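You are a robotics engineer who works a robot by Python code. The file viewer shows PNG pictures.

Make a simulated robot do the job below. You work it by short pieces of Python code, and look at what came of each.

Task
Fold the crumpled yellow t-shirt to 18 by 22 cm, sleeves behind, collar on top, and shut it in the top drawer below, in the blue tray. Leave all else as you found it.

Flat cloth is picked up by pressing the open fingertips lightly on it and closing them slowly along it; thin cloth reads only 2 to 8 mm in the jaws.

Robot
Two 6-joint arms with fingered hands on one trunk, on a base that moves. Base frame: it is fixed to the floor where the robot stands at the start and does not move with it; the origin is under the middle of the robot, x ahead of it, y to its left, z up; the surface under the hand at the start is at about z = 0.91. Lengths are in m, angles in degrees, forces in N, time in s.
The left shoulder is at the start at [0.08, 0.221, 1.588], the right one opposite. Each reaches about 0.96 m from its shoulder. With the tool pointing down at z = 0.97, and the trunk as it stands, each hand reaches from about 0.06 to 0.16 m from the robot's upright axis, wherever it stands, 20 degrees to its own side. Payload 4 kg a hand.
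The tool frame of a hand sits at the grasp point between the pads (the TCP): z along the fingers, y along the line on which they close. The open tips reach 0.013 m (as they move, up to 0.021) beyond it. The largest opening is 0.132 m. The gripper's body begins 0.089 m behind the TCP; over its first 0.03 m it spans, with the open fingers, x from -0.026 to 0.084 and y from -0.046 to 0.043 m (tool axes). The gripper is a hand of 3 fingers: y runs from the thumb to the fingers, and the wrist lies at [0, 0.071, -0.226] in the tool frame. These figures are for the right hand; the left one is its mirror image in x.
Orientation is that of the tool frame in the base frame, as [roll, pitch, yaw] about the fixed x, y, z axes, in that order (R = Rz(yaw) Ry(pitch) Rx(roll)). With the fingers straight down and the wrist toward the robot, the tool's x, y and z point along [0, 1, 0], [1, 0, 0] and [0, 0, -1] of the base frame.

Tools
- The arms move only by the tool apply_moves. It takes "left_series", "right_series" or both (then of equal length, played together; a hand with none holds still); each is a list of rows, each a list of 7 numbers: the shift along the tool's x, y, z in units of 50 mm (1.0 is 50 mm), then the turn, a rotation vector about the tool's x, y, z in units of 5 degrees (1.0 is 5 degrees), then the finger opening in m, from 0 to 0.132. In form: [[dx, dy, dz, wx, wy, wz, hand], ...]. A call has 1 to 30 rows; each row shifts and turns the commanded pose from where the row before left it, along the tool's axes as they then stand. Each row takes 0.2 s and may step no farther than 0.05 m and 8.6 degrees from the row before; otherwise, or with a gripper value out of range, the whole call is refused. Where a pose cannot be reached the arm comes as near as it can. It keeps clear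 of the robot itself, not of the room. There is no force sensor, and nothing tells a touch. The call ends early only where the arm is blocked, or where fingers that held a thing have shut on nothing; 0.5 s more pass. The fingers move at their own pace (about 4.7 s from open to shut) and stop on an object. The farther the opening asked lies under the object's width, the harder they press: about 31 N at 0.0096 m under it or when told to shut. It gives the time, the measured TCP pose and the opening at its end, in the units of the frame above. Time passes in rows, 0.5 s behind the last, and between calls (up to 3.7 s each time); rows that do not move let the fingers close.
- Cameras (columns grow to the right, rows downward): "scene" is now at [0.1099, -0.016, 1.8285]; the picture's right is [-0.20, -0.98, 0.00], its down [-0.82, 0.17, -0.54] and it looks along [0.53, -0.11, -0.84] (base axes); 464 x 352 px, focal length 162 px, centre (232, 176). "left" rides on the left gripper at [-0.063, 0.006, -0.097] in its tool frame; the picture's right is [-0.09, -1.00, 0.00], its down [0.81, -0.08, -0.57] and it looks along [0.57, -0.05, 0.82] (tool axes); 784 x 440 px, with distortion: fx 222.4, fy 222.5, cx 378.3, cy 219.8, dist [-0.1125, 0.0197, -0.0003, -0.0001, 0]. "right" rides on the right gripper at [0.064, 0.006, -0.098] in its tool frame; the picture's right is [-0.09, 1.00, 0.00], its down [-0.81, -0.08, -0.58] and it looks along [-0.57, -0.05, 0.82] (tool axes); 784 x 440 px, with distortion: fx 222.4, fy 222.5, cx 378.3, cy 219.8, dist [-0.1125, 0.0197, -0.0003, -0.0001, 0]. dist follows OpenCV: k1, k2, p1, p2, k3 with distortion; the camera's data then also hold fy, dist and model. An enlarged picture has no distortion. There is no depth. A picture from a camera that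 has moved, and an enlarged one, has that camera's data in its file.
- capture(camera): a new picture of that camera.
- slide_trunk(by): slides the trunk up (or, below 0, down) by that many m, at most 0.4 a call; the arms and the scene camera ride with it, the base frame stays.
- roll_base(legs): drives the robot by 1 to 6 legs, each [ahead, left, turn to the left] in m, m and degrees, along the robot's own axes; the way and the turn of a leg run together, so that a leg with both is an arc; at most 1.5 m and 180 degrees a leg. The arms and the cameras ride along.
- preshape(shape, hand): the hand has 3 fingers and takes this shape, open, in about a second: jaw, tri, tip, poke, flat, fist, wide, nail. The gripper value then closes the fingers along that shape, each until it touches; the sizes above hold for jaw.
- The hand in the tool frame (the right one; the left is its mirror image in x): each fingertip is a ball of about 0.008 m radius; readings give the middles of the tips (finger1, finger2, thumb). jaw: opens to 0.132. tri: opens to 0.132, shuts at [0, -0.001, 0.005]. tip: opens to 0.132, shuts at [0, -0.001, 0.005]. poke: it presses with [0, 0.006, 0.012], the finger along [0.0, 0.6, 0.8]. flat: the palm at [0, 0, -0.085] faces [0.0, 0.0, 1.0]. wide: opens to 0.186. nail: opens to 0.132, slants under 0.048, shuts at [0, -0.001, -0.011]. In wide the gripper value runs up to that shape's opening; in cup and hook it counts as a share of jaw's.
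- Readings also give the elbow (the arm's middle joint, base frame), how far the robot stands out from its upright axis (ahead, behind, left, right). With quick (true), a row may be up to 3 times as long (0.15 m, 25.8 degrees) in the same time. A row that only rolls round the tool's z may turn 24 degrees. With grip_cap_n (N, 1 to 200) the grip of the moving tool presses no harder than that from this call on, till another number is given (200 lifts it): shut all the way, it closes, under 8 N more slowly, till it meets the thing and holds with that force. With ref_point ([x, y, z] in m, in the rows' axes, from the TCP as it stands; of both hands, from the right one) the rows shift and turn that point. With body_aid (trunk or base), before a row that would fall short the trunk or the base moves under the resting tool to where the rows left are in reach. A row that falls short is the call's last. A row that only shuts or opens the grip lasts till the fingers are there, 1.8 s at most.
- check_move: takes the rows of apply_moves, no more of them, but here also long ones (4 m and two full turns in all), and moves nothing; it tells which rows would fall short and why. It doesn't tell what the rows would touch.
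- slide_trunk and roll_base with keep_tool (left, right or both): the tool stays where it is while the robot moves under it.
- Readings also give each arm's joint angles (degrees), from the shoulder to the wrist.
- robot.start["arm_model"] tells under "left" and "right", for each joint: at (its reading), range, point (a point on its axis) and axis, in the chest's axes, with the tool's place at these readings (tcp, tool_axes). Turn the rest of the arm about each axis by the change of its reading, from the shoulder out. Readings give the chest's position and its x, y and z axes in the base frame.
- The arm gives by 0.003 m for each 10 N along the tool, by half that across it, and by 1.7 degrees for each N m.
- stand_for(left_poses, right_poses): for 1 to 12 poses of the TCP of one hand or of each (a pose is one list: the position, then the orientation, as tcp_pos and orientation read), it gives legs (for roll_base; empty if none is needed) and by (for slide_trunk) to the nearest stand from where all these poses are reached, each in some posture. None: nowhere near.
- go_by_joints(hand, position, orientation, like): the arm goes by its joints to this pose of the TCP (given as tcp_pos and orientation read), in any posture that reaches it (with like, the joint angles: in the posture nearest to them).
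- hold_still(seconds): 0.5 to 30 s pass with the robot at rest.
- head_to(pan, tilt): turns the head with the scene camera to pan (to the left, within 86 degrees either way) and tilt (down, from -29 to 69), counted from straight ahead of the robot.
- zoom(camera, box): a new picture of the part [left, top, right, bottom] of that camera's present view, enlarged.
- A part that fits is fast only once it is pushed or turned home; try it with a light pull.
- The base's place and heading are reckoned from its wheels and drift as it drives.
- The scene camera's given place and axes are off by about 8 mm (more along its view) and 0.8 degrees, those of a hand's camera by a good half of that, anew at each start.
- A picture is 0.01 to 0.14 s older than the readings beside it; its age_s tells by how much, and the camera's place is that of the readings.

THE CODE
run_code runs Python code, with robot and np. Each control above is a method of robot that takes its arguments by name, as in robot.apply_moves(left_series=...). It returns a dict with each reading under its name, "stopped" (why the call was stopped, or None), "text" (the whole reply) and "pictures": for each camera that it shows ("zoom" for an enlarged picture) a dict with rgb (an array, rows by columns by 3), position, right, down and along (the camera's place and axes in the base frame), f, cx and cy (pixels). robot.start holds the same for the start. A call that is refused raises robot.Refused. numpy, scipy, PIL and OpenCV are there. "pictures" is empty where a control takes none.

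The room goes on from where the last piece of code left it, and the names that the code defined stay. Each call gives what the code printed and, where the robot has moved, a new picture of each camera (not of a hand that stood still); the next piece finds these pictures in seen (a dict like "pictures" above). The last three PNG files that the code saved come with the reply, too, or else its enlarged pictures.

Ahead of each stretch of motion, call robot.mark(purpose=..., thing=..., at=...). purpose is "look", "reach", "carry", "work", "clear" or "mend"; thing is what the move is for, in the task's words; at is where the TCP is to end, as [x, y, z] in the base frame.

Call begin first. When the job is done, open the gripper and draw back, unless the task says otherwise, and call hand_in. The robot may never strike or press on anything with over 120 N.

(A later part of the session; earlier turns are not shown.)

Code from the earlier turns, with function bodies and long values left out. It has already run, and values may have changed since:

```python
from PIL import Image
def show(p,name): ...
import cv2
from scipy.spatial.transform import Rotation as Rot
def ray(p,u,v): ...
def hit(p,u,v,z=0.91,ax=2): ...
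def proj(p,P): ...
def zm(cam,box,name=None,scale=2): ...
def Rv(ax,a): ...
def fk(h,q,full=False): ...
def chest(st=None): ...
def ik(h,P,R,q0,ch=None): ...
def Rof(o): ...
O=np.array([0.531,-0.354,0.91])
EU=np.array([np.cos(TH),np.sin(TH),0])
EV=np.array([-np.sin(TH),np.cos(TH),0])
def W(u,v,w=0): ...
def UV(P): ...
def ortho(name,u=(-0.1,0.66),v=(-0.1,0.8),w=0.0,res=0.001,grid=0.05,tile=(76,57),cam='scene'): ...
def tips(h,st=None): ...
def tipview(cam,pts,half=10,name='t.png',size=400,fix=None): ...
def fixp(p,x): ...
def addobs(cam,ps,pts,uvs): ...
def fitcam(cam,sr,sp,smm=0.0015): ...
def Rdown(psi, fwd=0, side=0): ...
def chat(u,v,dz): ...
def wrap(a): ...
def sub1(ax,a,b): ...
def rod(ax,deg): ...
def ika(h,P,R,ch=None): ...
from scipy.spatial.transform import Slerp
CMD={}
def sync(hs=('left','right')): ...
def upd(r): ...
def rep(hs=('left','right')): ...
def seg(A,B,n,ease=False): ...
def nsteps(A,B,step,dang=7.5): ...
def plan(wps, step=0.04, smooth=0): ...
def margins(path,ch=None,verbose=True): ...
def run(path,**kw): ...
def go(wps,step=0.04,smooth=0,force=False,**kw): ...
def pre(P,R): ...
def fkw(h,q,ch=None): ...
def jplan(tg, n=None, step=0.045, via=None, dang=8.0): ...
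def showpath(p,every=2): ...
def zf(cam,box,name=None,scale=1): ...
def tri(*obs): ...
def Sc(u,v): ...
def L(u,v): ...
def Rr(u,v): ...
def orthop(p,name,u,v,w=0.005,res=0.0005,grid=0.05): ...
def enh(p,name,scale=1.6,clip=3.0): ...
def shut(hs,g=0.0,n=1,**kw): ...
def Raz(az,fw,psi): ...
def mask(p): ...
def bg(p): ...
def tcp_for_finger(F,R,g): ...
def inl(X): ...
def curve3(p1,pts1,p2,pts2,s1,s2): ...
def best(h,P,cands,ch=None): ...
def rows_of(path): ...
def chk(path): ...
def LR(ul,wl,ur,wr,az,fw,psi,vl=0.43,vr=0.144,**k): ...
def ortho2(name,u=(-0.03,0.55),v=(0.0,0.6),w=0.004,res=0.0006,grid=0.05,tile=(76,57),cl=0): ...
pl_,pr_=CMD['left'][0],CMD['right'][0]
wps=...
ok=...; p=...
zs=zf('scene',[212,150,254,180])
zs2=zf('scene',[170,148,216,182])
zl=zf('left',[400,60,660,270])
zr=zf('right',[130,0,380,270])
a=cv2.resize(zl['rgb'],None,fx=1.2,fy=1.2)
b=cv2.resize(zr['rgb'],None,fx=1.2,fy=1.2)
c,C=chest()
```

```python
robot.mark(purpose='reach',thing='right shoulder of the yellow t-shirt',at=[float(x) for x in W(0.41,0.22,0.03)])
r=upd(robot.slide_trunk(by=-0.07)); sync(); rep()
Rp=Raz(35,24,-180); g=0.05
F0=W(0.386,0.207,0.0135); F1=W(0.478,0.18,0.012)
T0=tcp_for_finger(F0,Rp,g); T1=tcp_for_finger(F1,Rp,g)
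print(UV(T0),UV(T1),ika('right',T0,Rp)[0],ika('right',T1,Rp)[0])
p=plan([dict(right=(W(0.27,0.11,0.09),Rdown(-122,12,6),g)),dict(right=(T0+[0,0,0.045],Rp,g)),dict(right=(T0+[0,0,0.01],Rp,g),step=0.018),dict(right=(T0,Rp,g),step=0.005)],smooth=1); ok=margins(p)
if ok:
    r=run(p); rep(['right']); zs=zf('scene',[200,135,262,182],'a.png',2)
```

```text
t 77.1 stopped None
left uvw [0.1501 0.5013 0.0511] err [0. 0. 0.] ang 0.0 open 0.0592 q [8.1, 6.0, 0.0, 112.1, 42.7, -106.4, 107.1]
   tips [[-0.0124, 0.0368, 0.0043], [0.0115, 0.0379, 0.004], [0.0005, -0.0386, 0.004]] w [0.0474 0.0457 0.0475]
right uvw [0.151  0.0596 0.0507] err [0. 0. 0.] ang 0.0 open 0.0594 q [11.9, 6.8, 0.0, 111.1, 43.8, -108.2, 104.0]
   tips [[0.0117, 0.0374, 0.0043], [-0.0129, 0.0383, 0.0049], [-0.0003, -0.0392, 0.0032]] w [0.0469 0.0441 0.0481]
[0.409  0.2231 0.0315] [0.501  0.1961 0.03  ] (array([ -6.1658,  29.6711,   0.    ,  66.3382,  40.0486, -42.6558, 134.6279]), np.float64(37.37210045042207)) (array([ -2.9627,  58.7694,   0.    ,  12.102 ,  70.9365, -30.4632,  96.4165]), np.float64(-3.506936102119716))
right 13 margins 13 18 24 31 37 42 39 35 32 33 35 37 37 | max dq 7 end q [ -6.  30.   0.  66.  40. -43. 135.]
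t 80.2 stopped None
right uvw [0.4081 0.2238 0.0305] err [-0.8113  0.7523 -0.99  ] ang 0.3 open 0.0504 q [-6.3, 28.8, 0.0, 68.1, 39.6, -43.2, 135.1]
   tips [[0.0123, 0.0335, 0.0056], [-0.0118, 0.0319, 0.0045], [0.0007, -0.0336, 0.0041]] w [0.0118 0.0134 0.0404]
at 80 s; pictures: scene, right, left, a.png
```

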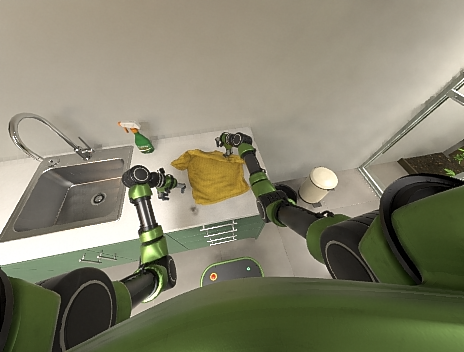

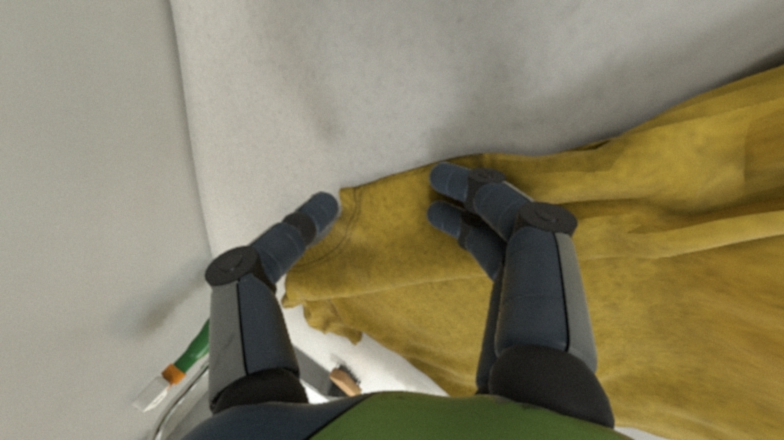

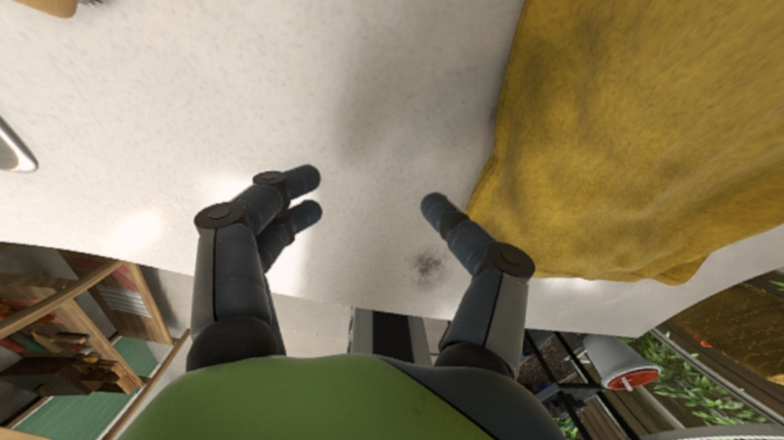

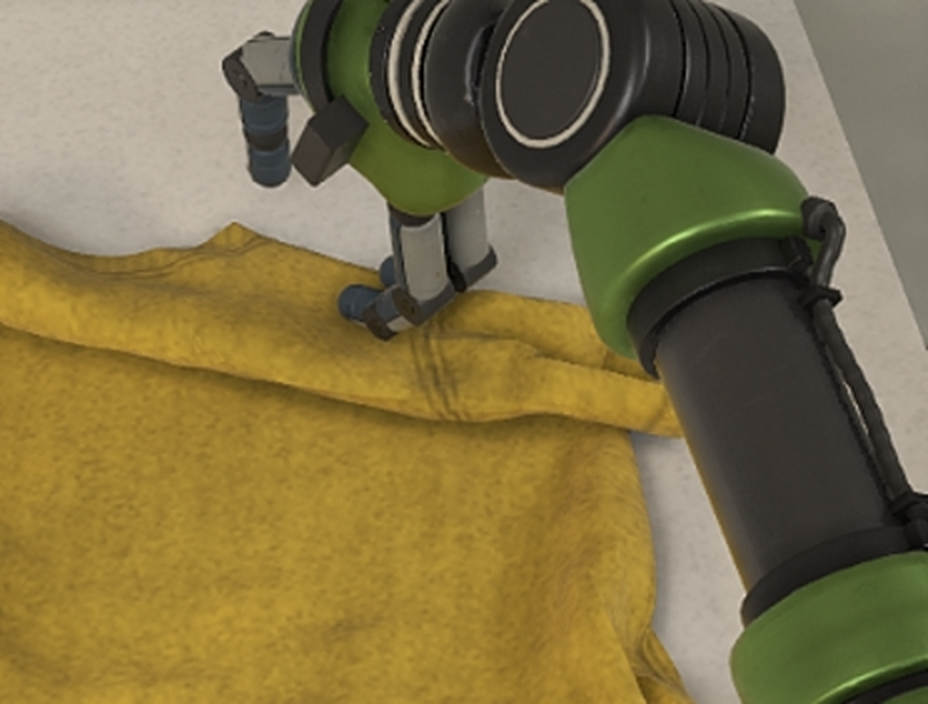

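```python
robot.mark(purpose='work',thing='yellow t-shirt (smooth out the pleat)',at=[float(x) for x in T1])
Rp2=Raz(32,28,-180)
r=go([dict(right=(tcp_for_finger(W(0.387,0.207,0.0113),Rp,g),Rp,g)),dict(right=(tcp_for_finger(W(0.427,0.197,0.0113),Rp2,g),Rp2,g),step=0.01)])
zs=zf('scene',[190,130,262,185],'a.png',2)
```

```text
right 6 margins 38 39 40 42 43 45 | max dq 2 end q [ -5.  35.   0.  56.  48. -35. 127.]
t 81.9 stopped None
right uvw [0.4488 0.2116 0.0303] err [-0.8316  0.4689 -0.9073] ang 0.5 open 0.0502 q [-4.9, 33.9, 0.0, 57.8, 46.2, -35.9, 128.5]
   tips [[0.0123, 0.0335, 0.0056], [-0.0111, 0.0336, 0.0051], [0.0007, -0.0336, 0.0041]] w [0.0099 0.0103 0.0422]
at 82 s; pictures: scene, right, a.png
```

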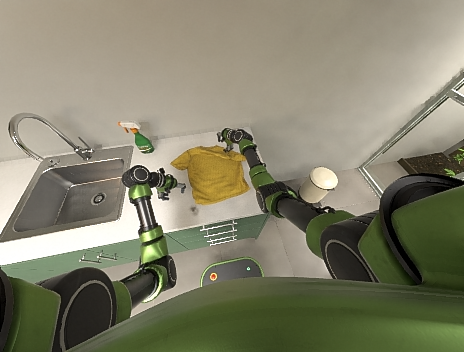

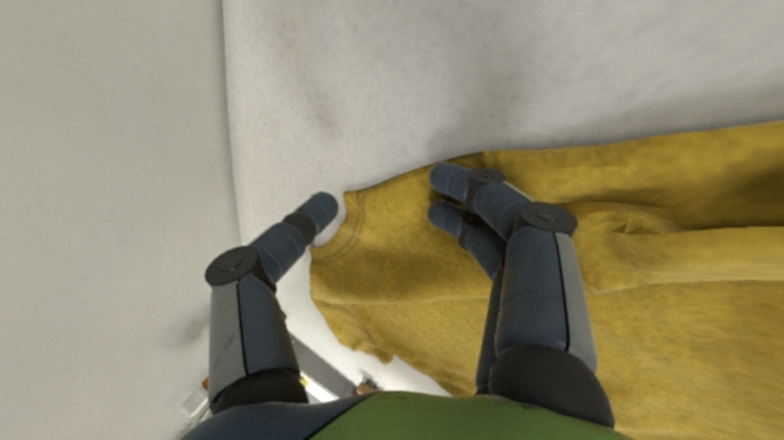

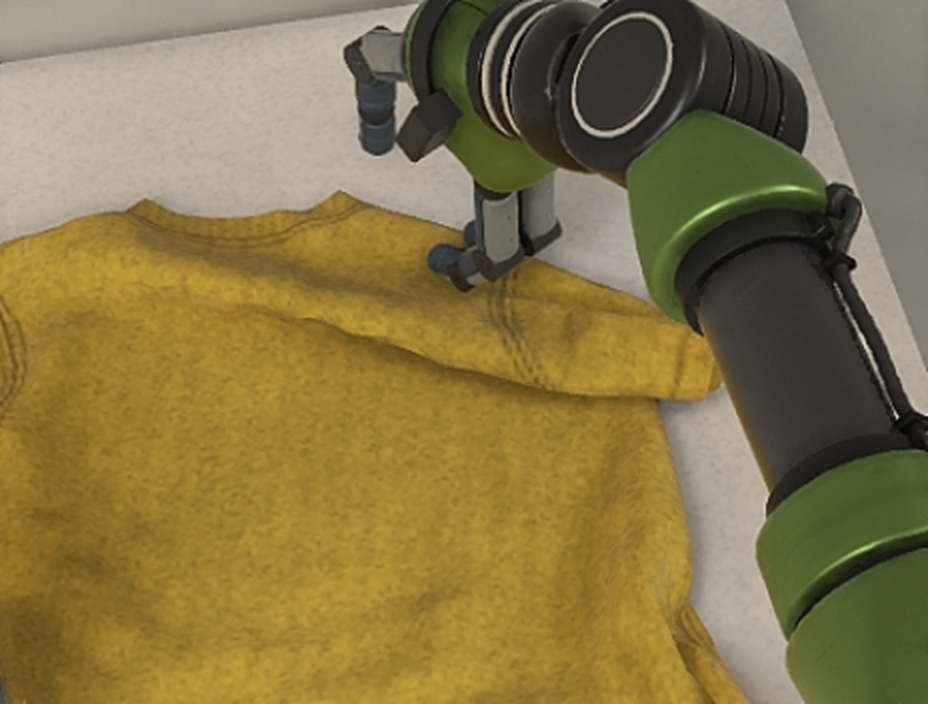

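```python
Rp3=Raz(24,35,-180)
r=go([dict(right=(tcp_for_finger(W(0.487,0.178,0.0113),Rp3,g),Rp3,g),step=0.012)])
zs=zf('scene',[180,125,262,190],'a.png',2.3)
```

```text
right 6 margins 47 49 46 43 39 35 | max dq 7 end q [ -4.  44.   0.  37.  73. -21. 103.]
t 83.6 stopped None
right uvw [0.5092 0.1884 0.0327] err [ 0.1803  0.5133 -1.6238] ang 0.2 open 0.0504 q [-3.7, 42.4, 0.0, 39.4, 69.2, -21.2, 106.6]
   tips [[0.0123, 0.0335, 0.0056], [-0.0111, 0.0336, 0.0051], [0.0007, -0.0336, 0.0041]] w [0.009  0.0093 0.0485]
at 84 s; pictures: scene, right, a.png
```

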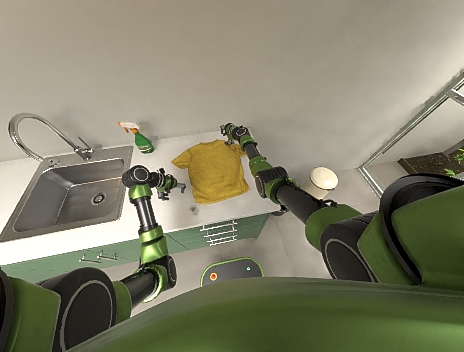

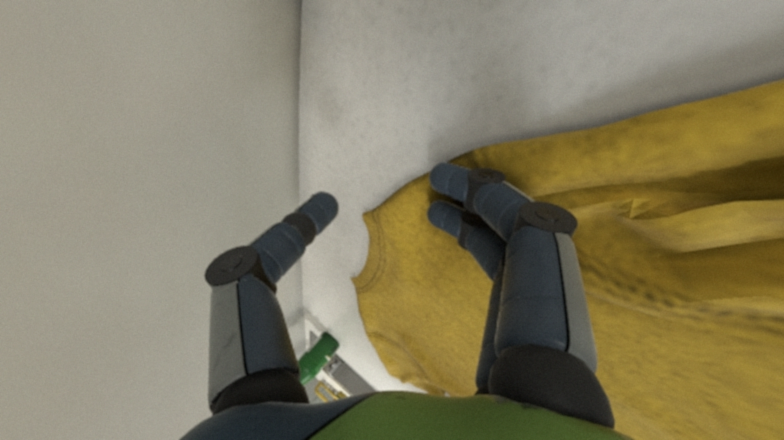

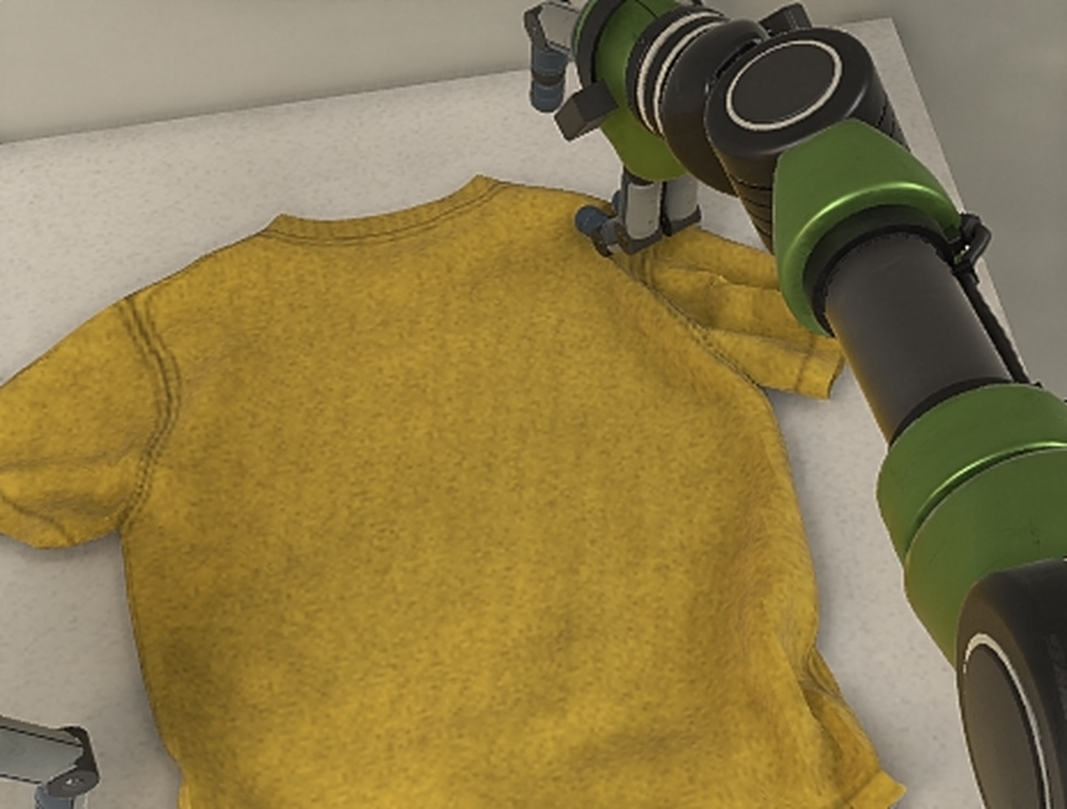

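```python
robot.mark(purpose='reach',thing='hem corners of the yellow t-shirt',at=[float(x) for x in W(0.14,0.08,0.06)])
P0=CMD['right'][0]
p=plan([dict(right=(P0+[0,0,0.035]-0.008*EU,None,g),step=0.02),dict(right=(W(0.38,0.13,0.085),Rdown(-135,20,6),g)),dict(right=(W(0.14,0.075,0.06),Rdown(-108,4),0.05))],step=0.045,smooth=2); ok=margins(p)
if ok:
    r=run(p); rep(['right']); om=ortho2('o.png',u=(0.0,0.58),v=(0.0,0.6),cl=1.5)
```

```text
right 12 margins 43 47 43 43 44 46 45 37 30 23 17 11 | max dq 10 end q [  10.    5.    0.  115.   42. -104.  113.]
t 86.6 stopped None
right uvw [0.1391 0.0743 0.0597] err [-0.9727 -0.5552 -0.3   ] ang 0.3 open 0.0504 q [9.8, 4.6, 0.0, 115.4, 41.7, -104.7, 112.9]
   tips [[0.0123, 0.0335, 0.0056], [-0.0123, 0.0329, 0.0055], [0.0007, -0.0336, 0.0041]] w [0.0543 0.0528 0.0562]
at 87 s; pictures: scene, right, o.png
```

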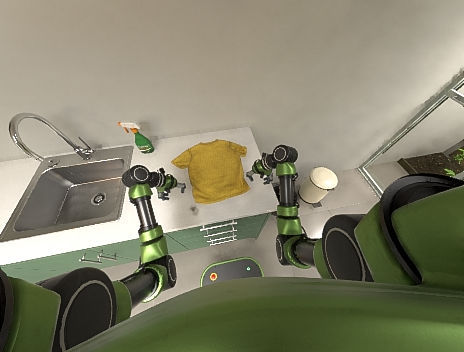

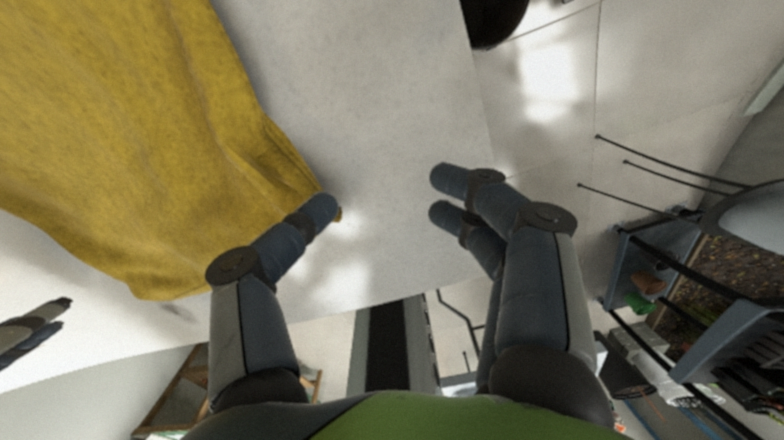

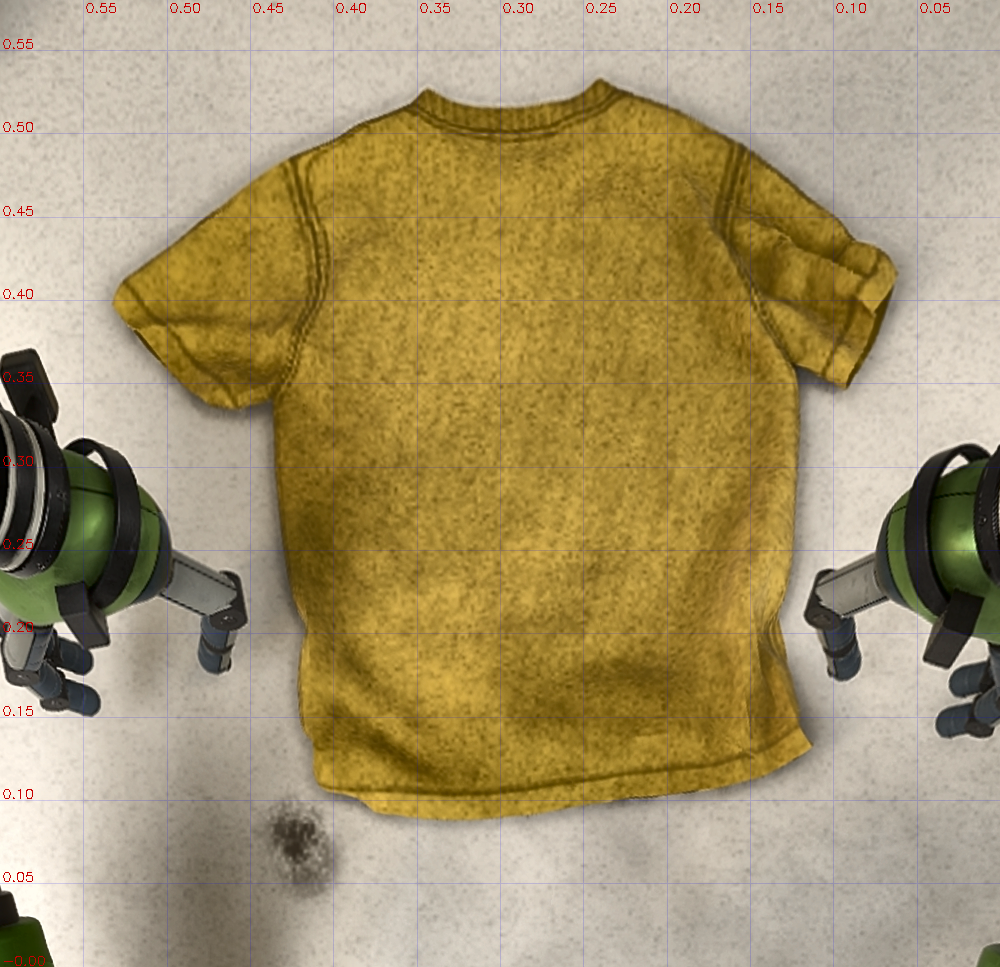

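```python
def vc(u): return 0.266+0.061*(u-0.10)
gR,gL=0.045,0.036
RR=Rdown(-116,0); RLh=Rdown(108,0)
PR=W(0.394,0.073,0.0145); PL=W(0.150,0.120,0.0145)
up=lambda P,d: np.array(P)+[0,0,d]
wps=[dict(right=(W(0.30,0.06,0.075),Rdown(-114,3),gR),left=(W(0.14,0.36,0.085),Rdown(102,2),0.05)),dict(right=(up(PR,0.045),RR,gR),left=(up(PL,0.055),RLh,gL)),dict(right=(up(PR,0.02),RR,gR),left=(up(PL,0.02),RLh,gL),step=0.02)]
p=plan(wps,smooth=1); ok=margins(p); ok2,t=chk(p); print(ok2,t)
```

```text
left 14 margins 10 12 13 14 15 18 21 24 27 28 25 23 24 25 | max dq 5 end q [-39.  24.   0.  84.  21. -74. 147.]
right 14 margins 12 14 16 18 20 22 23 25 27 29 31 33 36 37 | max dq 7 end q [  6.  48.   0.  43.  38. -78. 106.]
True every row is in reach
left fingertips at the last pose, as now bent (base frame): [[0.696, -0.212, 0.939], [0.673, -0.216, 0.939], [0.701, -0.289, 0.941]]
right fingertips at the last pose, as now bent (base frame): [[0.923, -0.357, 0.939], [0.903, -0.344, 0.938], [0.948, -0.294, 0.94]]
at 87 s; pictures: scene
```

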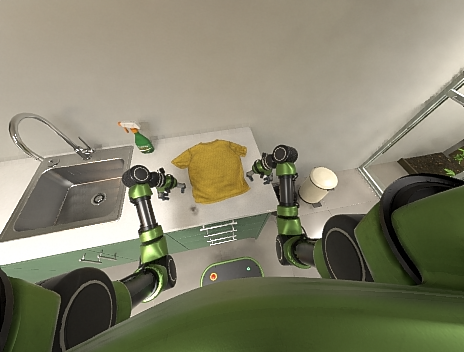

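```python
robot.mark(purpose='reach',thing='right sleeve and right hem corner of the yellow t-shirt',at=[float(x) for x in PR])
r=run(p); rep()
def hv(h,name=None,box=None,wplane=0.004,scale=1.3):
    box=box or ([250,90,540,290] if h=='right' else [230,90,520,290])
    p=zf(h,box); im=p['rgb'].copy()
    for t in tips(h):
        q=proj(p,[t[0],t[1],O[2]+wplane])[0]; d=np.linalg.norm(np.array([t[0],t[1],O[2]])-p['position'])
        cv2.circle(im,(int(q[0]),int(q[1])),int(0.008/d*p['f']),(255,0,0),1)
    if name: Image.fromarray(cv2.resize(im,None,fx=scale,fy=scale,interpolation=cv2.INTER_CUBIC)).save(name)
    return p
zr=hv('right','a.png'); zl=hv('left','b.png')
```

```text
t 90.7 stopped None
left uvw [0.1503 0.1196 0.0346] err [ 0.2783 -0.4634  0.1   ] ang 0.3 open 0.0366 q [-39.1, 22.9, 0.0, 86.0, 21.1, -74.3, 147.6]
   tips [[-0.0126, 0.0256, 0.0053], [0.0117, 0.0263, 0.0048], [0.0007, -0.027, 0.0042]] w [0.0293 0.0297 0.0305]
right uvw [0.394  0.0728 0.0339] err [-0.0722 -0.2159 -0.6   ] ang 0.2 open 0.0445 q [5.6, 46.2, 0.0, 46.3, 38.0, -79.1, 107.3]
   tips [[0.012, 0.0304, 0.0049], [-0.0118, 0.0315, 0.0051], [0.0002, -0.032, 0.0045]] w [0.0289 0.0288 0.0295]
at 91 s; pictures: scene, right, left, a.png, b.png
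```

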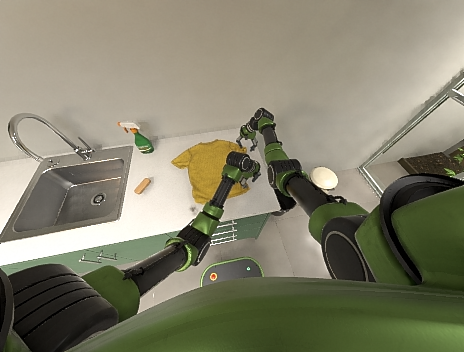

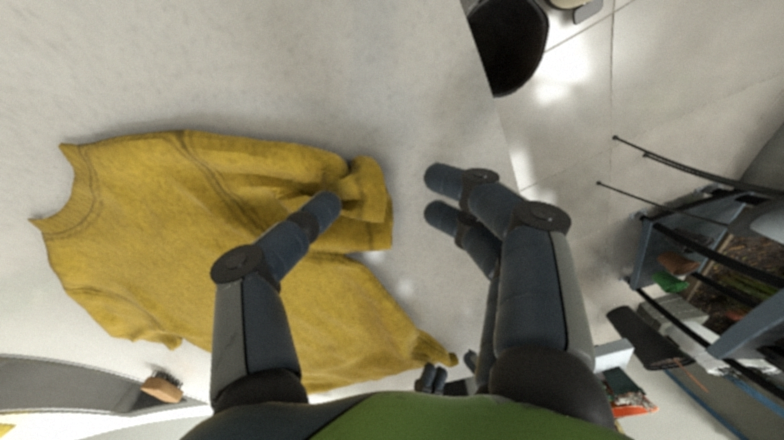

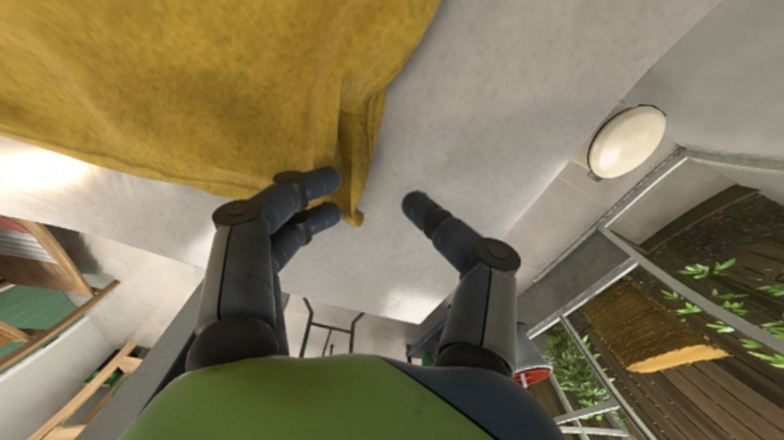

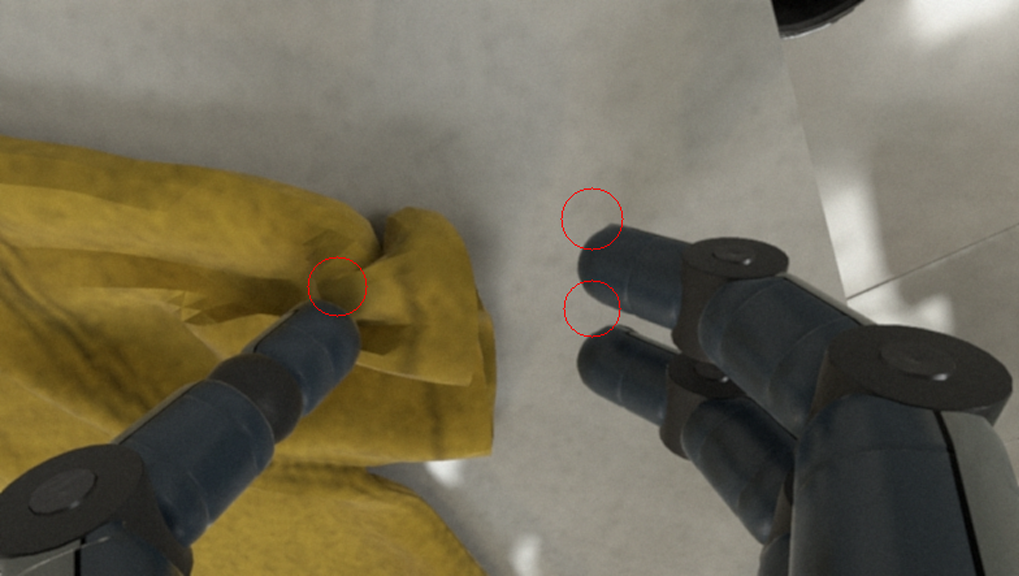

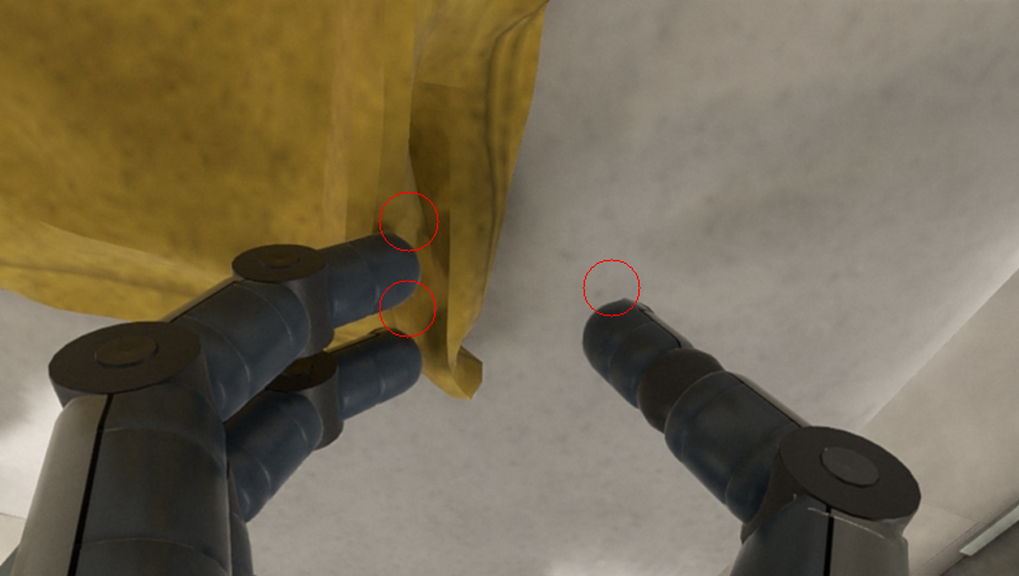

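```python
PR1=up(PR,0.0015); PL1=PL-0.003*RLh[:,1]+0.002*EU
PR2=PR1-0.012*RR[:,1]; PL2=PL1+0.013*RLh[:,1]
r=go([dict(right=(PR1,RR,gR),left=(PL1,RLh,gL),step=0.007),dict(right=(PR2,RR,0.008),left=(PL2,RLh,0.006),n=8)])
r=shut(['left','right'],0.0,1)
zr=hv('right','a.png'); zl=hv('left','b.png')
```

```text
left 11 margins 25 25 26 26 26 26 26 26 26 26 26 | max dq 1 end q [-38.  22.   0.  84.  22. -72. 146.]
right 11 margins 38 39 38 37 37 37 36 36 35 35 35 | max dq 2 end q [  5.  49.   0.  37.  39. -74. 104.]
t 93.5 stopped None
left uvw [0.1485 0.1292 0.0144] err [-0.4316 -0.2358 -0.1   ] ang 0.3 open 0.0094 q [-38.4, 21.1, 0.0, 85.2, 21.8, -72.3, 146.0]
   tips [[-0.0118, 0.0075, 0.0015], [0.0117, 0.0074, 0.0028], [0.0, -0.0049, -0.0003]] w [0.0129 0.0115 0.0147]
right uvw [0.3999 0.0841 0.0154] err [ 0.6688  0.2075 -0.6   ] ang 0.2 open 0.0086 q [4.6, 48.3, 0.0, 39.2, 38.5, -74.5, 104.9]
   tips [[0.0122, 0.0067, 0.003], [-0.012, 0.0079, 0.0037], [0.0003, -0.0029, -0.0022]] w [0.0123 0.0117 0.0176]
t 94.3 stopped None
left uvw [0.1487 0.1291 0.0145] err [-0.2316 -0.4358  0.    ] ang 0.3 open 0.0074 q [-38.4, 21.2, 0.0, 85.2, 21.8, -72.3, 146.0]
   tips [[-0.0121, 0.0065, 0.003], [0.012, 0.006, 0.003], [0.0, -0.0049, -0.0003]] w [0.0115 0.0114 0.0148]
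right uvw [0.3998 0.0841 0.0149] err [ 0.5688  0.2075 -1.1   ] ang 0.2 open 0.0046 q [4.6, 48.3, 0.0, 39.1, 38.5, -74.5, 104.9]
   tips [[0.0124, 0.0058, 0.0029], [-0.0127, 0.0071, 0.0033], [0.0001, -0.0029, -0.0011]] w [0.0119 0.0116 0.016 ]
at 94 s; pictures: scene, right, left, a.png, b.png
```

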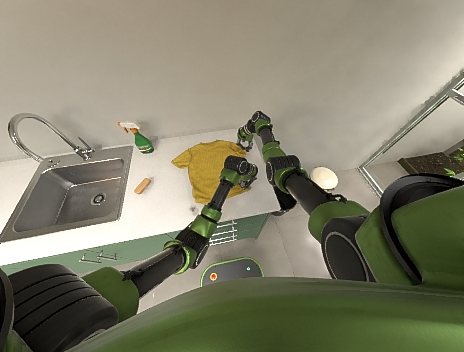

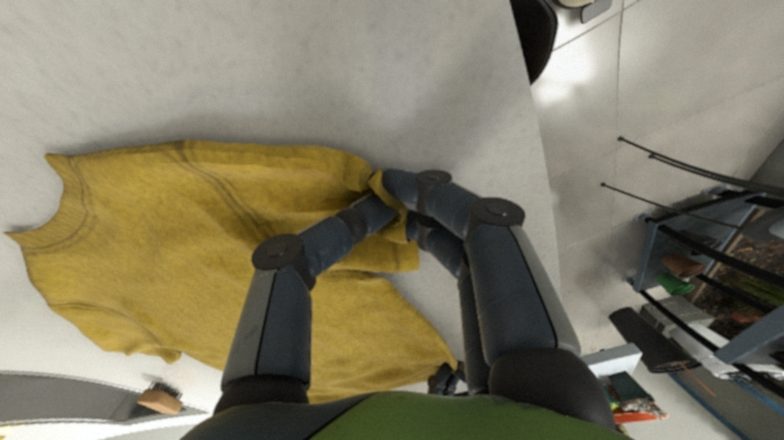

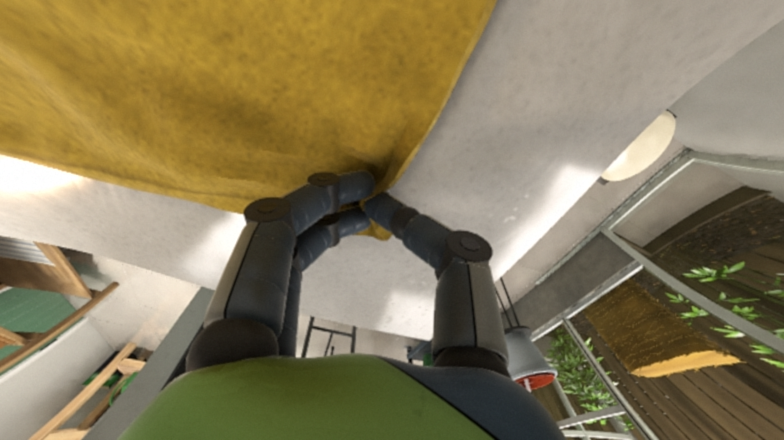

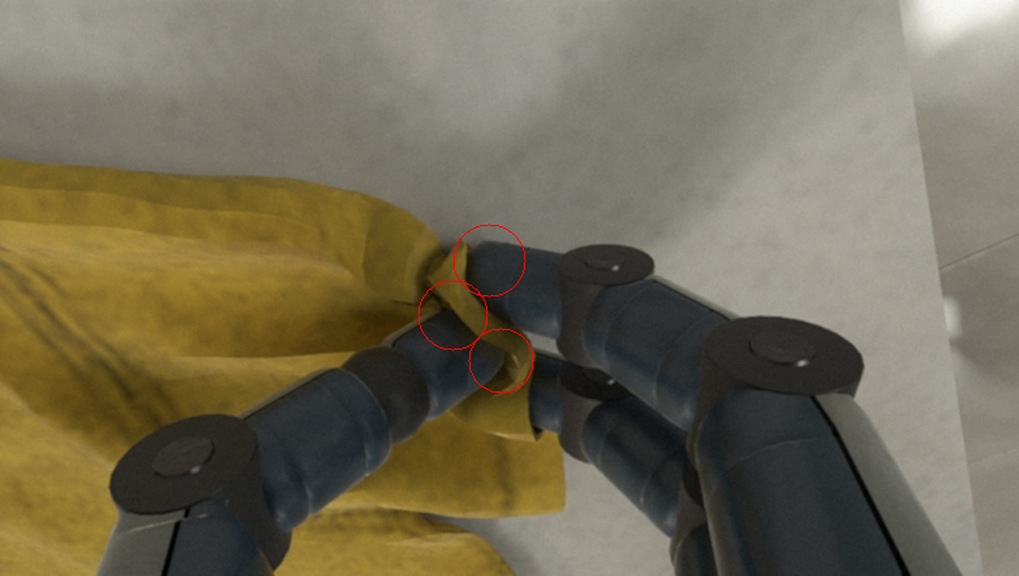

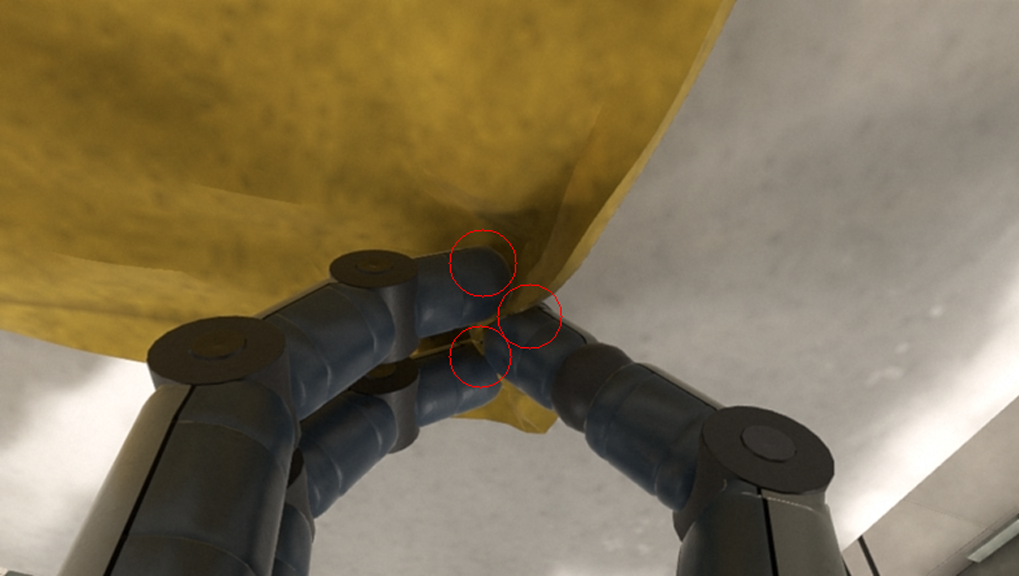

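```python
def arc(P0,P1,R0,R1,H,n,g=0.0):
    sl=Slerp([0,1],Rot.from_matrix([R0,R1])); out=[]
    for i in range(1,n+1):
        t=i/n; a=np.pi*t; s=0.25*t+0.75*(1-np.cos(a))/2
        out.append((P0+(P1-P0)*s+np.array([0,0,H*np.sin(a)]),sl(t).as_matrix(),g))
    return out
ER=W(0.39,0.285,0.03); EL=W(0.125,0.219,0.029)
RRe=Rdown(-118,10,0); RLe=Rdown(96,0,-33)
full=dict(right=arc(CMD['right'][0],ER,RR,RRe,0.062,16),left=arc(CMD['left'][0],EL,RLh,RLe,0.034,16))
margins(full); ok,t=chk(full); print(ok,t if not ok else '')
if ok:
    robot.mark(purpose='work',thing='right side and sleeve of the yellow t-shirt (fold in)',at=[float(x) for x in ER])
    r=run({h:full[h][:7] for h in full}); rep(); zr=hv('right','a.png'); zl=hv('left','b.png'); zs=zf('scene',[180,125,275,215],'c.png',2.3)
```

```text
right 16 margins 40 38 37 36 36 36 37 38 39 41 43 45 47 49 49 50 | max dq 4 end q [-14.  40.   0.  55.  31. -61. 122.]
left 16 margins 27 29 30 31 33 34 36 38 40 40 40 40 40 40 40 40 | max dq 3 end q [-16.   5.   0.  97.  68. -75. 111.]
True 
t 96.4 stopped None
left uvw [0.139  0.1658 0.0543] err [-0.1    -0.4614  0.4907] ang 0.4 open 0.0074 q [-29.8, 13.0, 0.0, 99.5, 39.8, -74.0, 136.1]
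   tips [[-0.0121, 0.0065, 0.003], [0.012, 0.006, 0.003], [0.0, -0.0049, -0.0003]] w [0.0493 0.0503 0.0558]
right uvw [0.3953 0.1666 0.0821] err [-0.093   0.1201 -0.4657] ang 0.4 open 0.0045 q [-3.0, 42.2, 0.0, 61.1, 34.3, -79.0, 118.8]
   tips [[0.0124, 0.0058, 0.0029], [-0.0127, 0.0071, 0.0033], [0.0001, -0.0029, -0.0011]] w [0.0799 0.0778 0.0833]
at 96 s; pictures: scene, right, left, a.png, b.png, c.png
```

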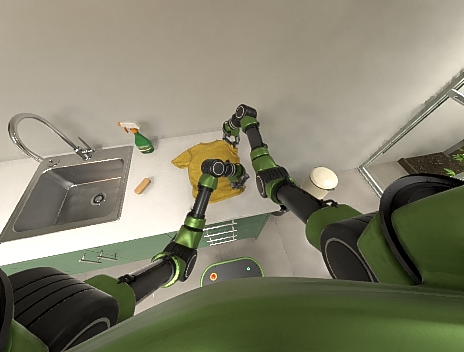

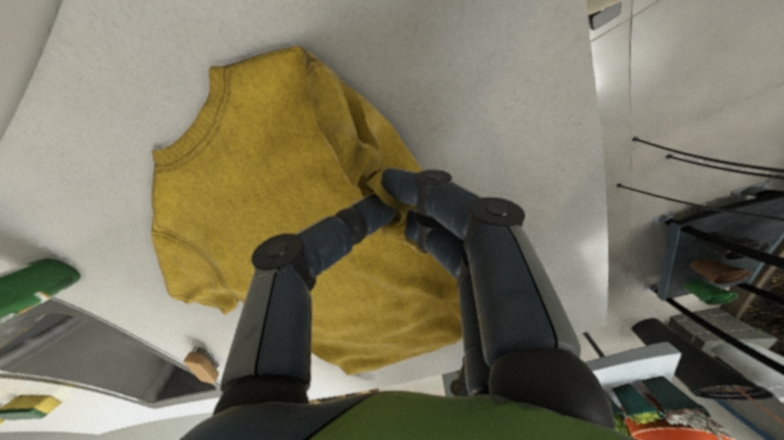

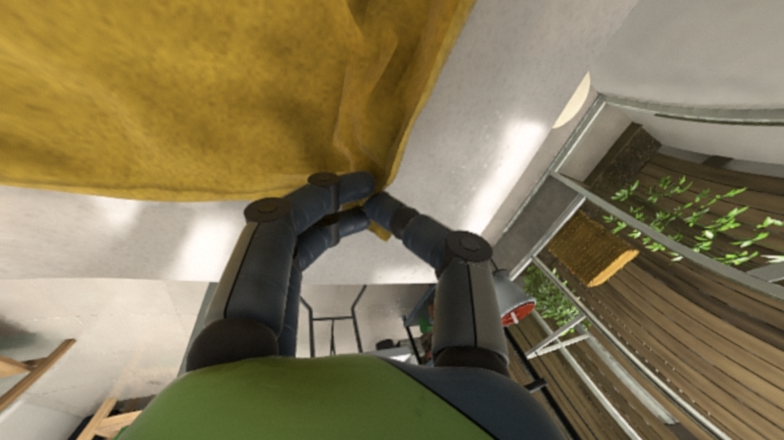

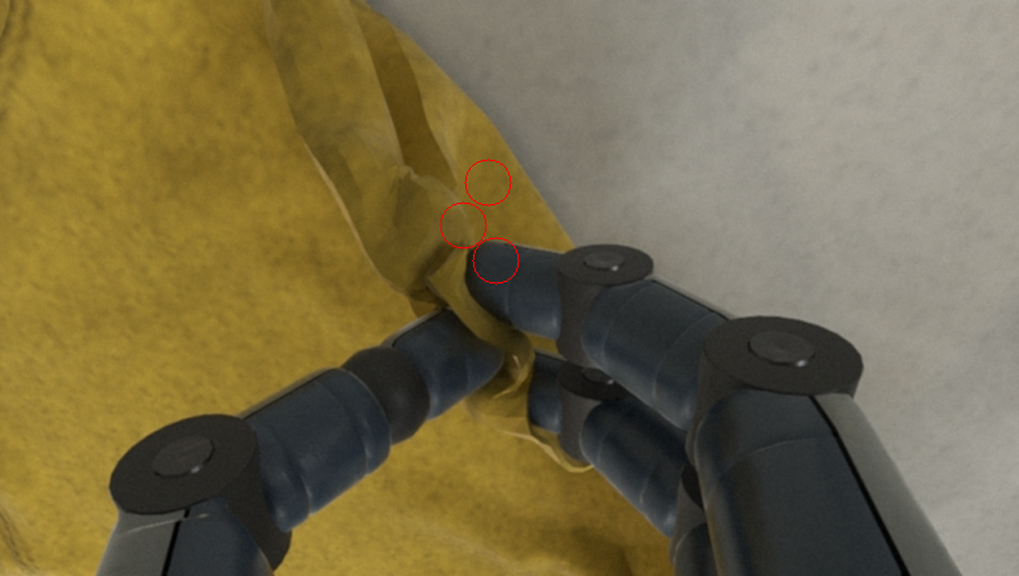

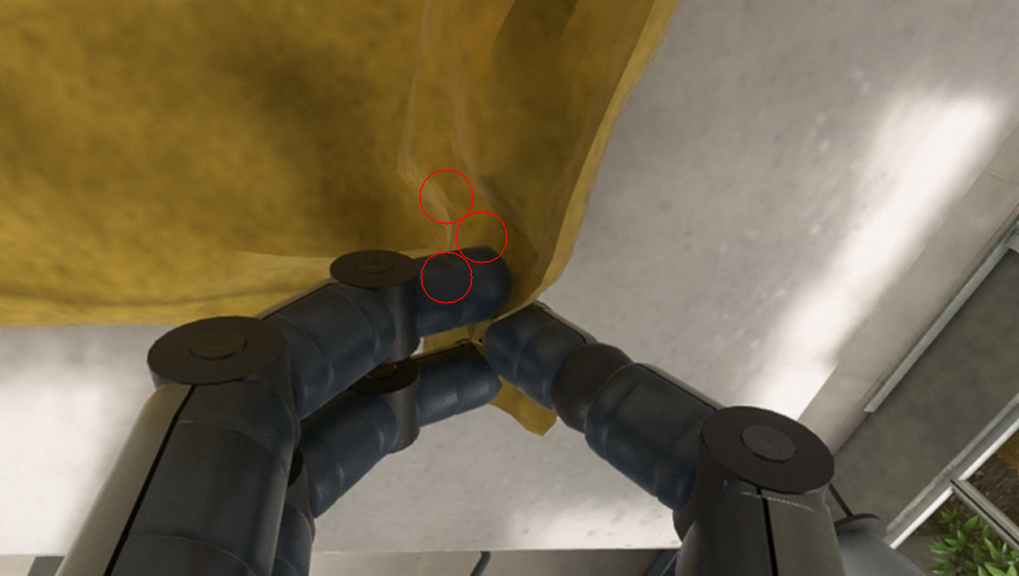

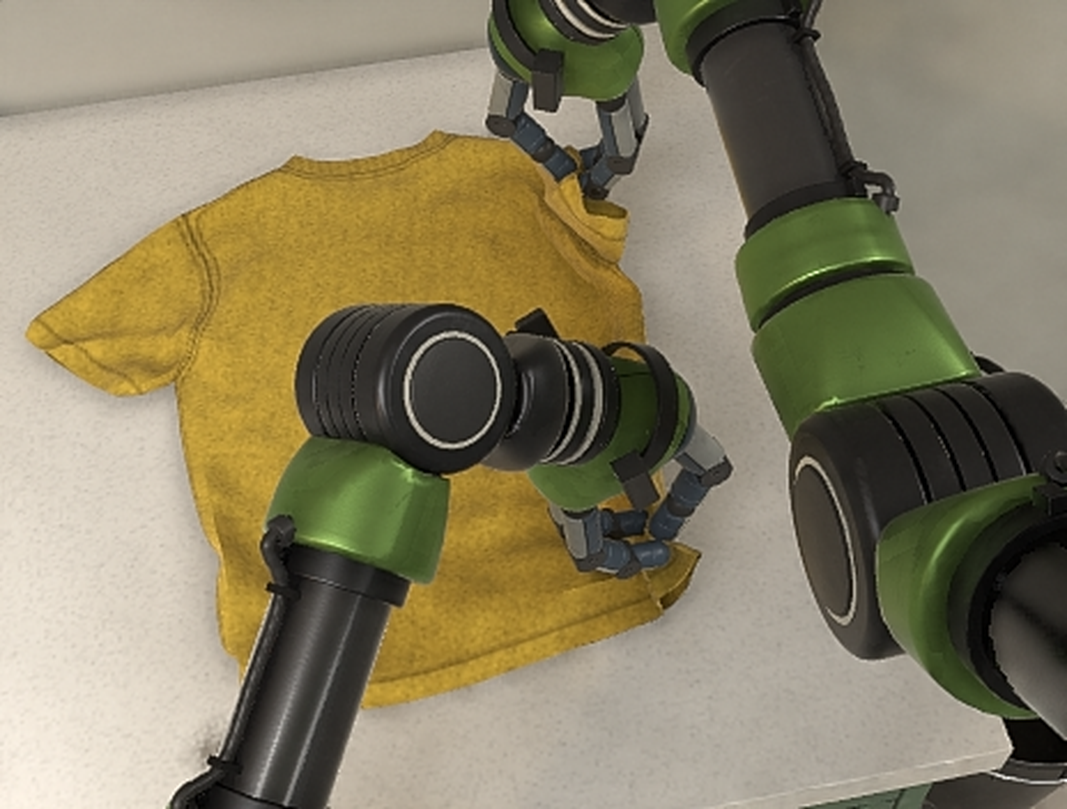

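```python
r=run({h:full[h][7:] for h in full}); rep(); zr=zf('right',[200,20,640,330],'a.png',1.3); zl=zf('left',[200,0,640,300],'b.png',1.3); om=ortho2('o.png',u=(0.0,0.58),v=(0.0,0.6),w=0.01)
```

```text
t 99.4 stopped None
left uvw [0.1248 0.2182 0.0283] err [-0.307  -0.7342 -0.7   ] ang 0.3 open 0.0072 q [-16.4, 3.9, 0.0, 98.2, 68.3, -74.1, 111.2]
   tips [[-0.0121, 0.0065, 0.003], [0.012, 0.006, 0.003], [0.0, -0.0049, -0.0003]] w [0.0216 0.0232 0.0312]
right uvw [0.3893 0.285  0.0289] err [-0.6542  0.0274 -1.1   ] ang 0.4 open 0.0045 q [-14.2, 39.2, 0.0, 56.6, 30.7, -61.4, 121.9]
   tips [[0.0124, 0.0058, 0.0029], [-0.0127, 0.0071, 0.0033], [0.0001, -0.0029, -0.0011]] w [0.0275 0.0231 0.0302]
at 99 s; pictures: scene, right, left, a.png, b.png, o.png
```

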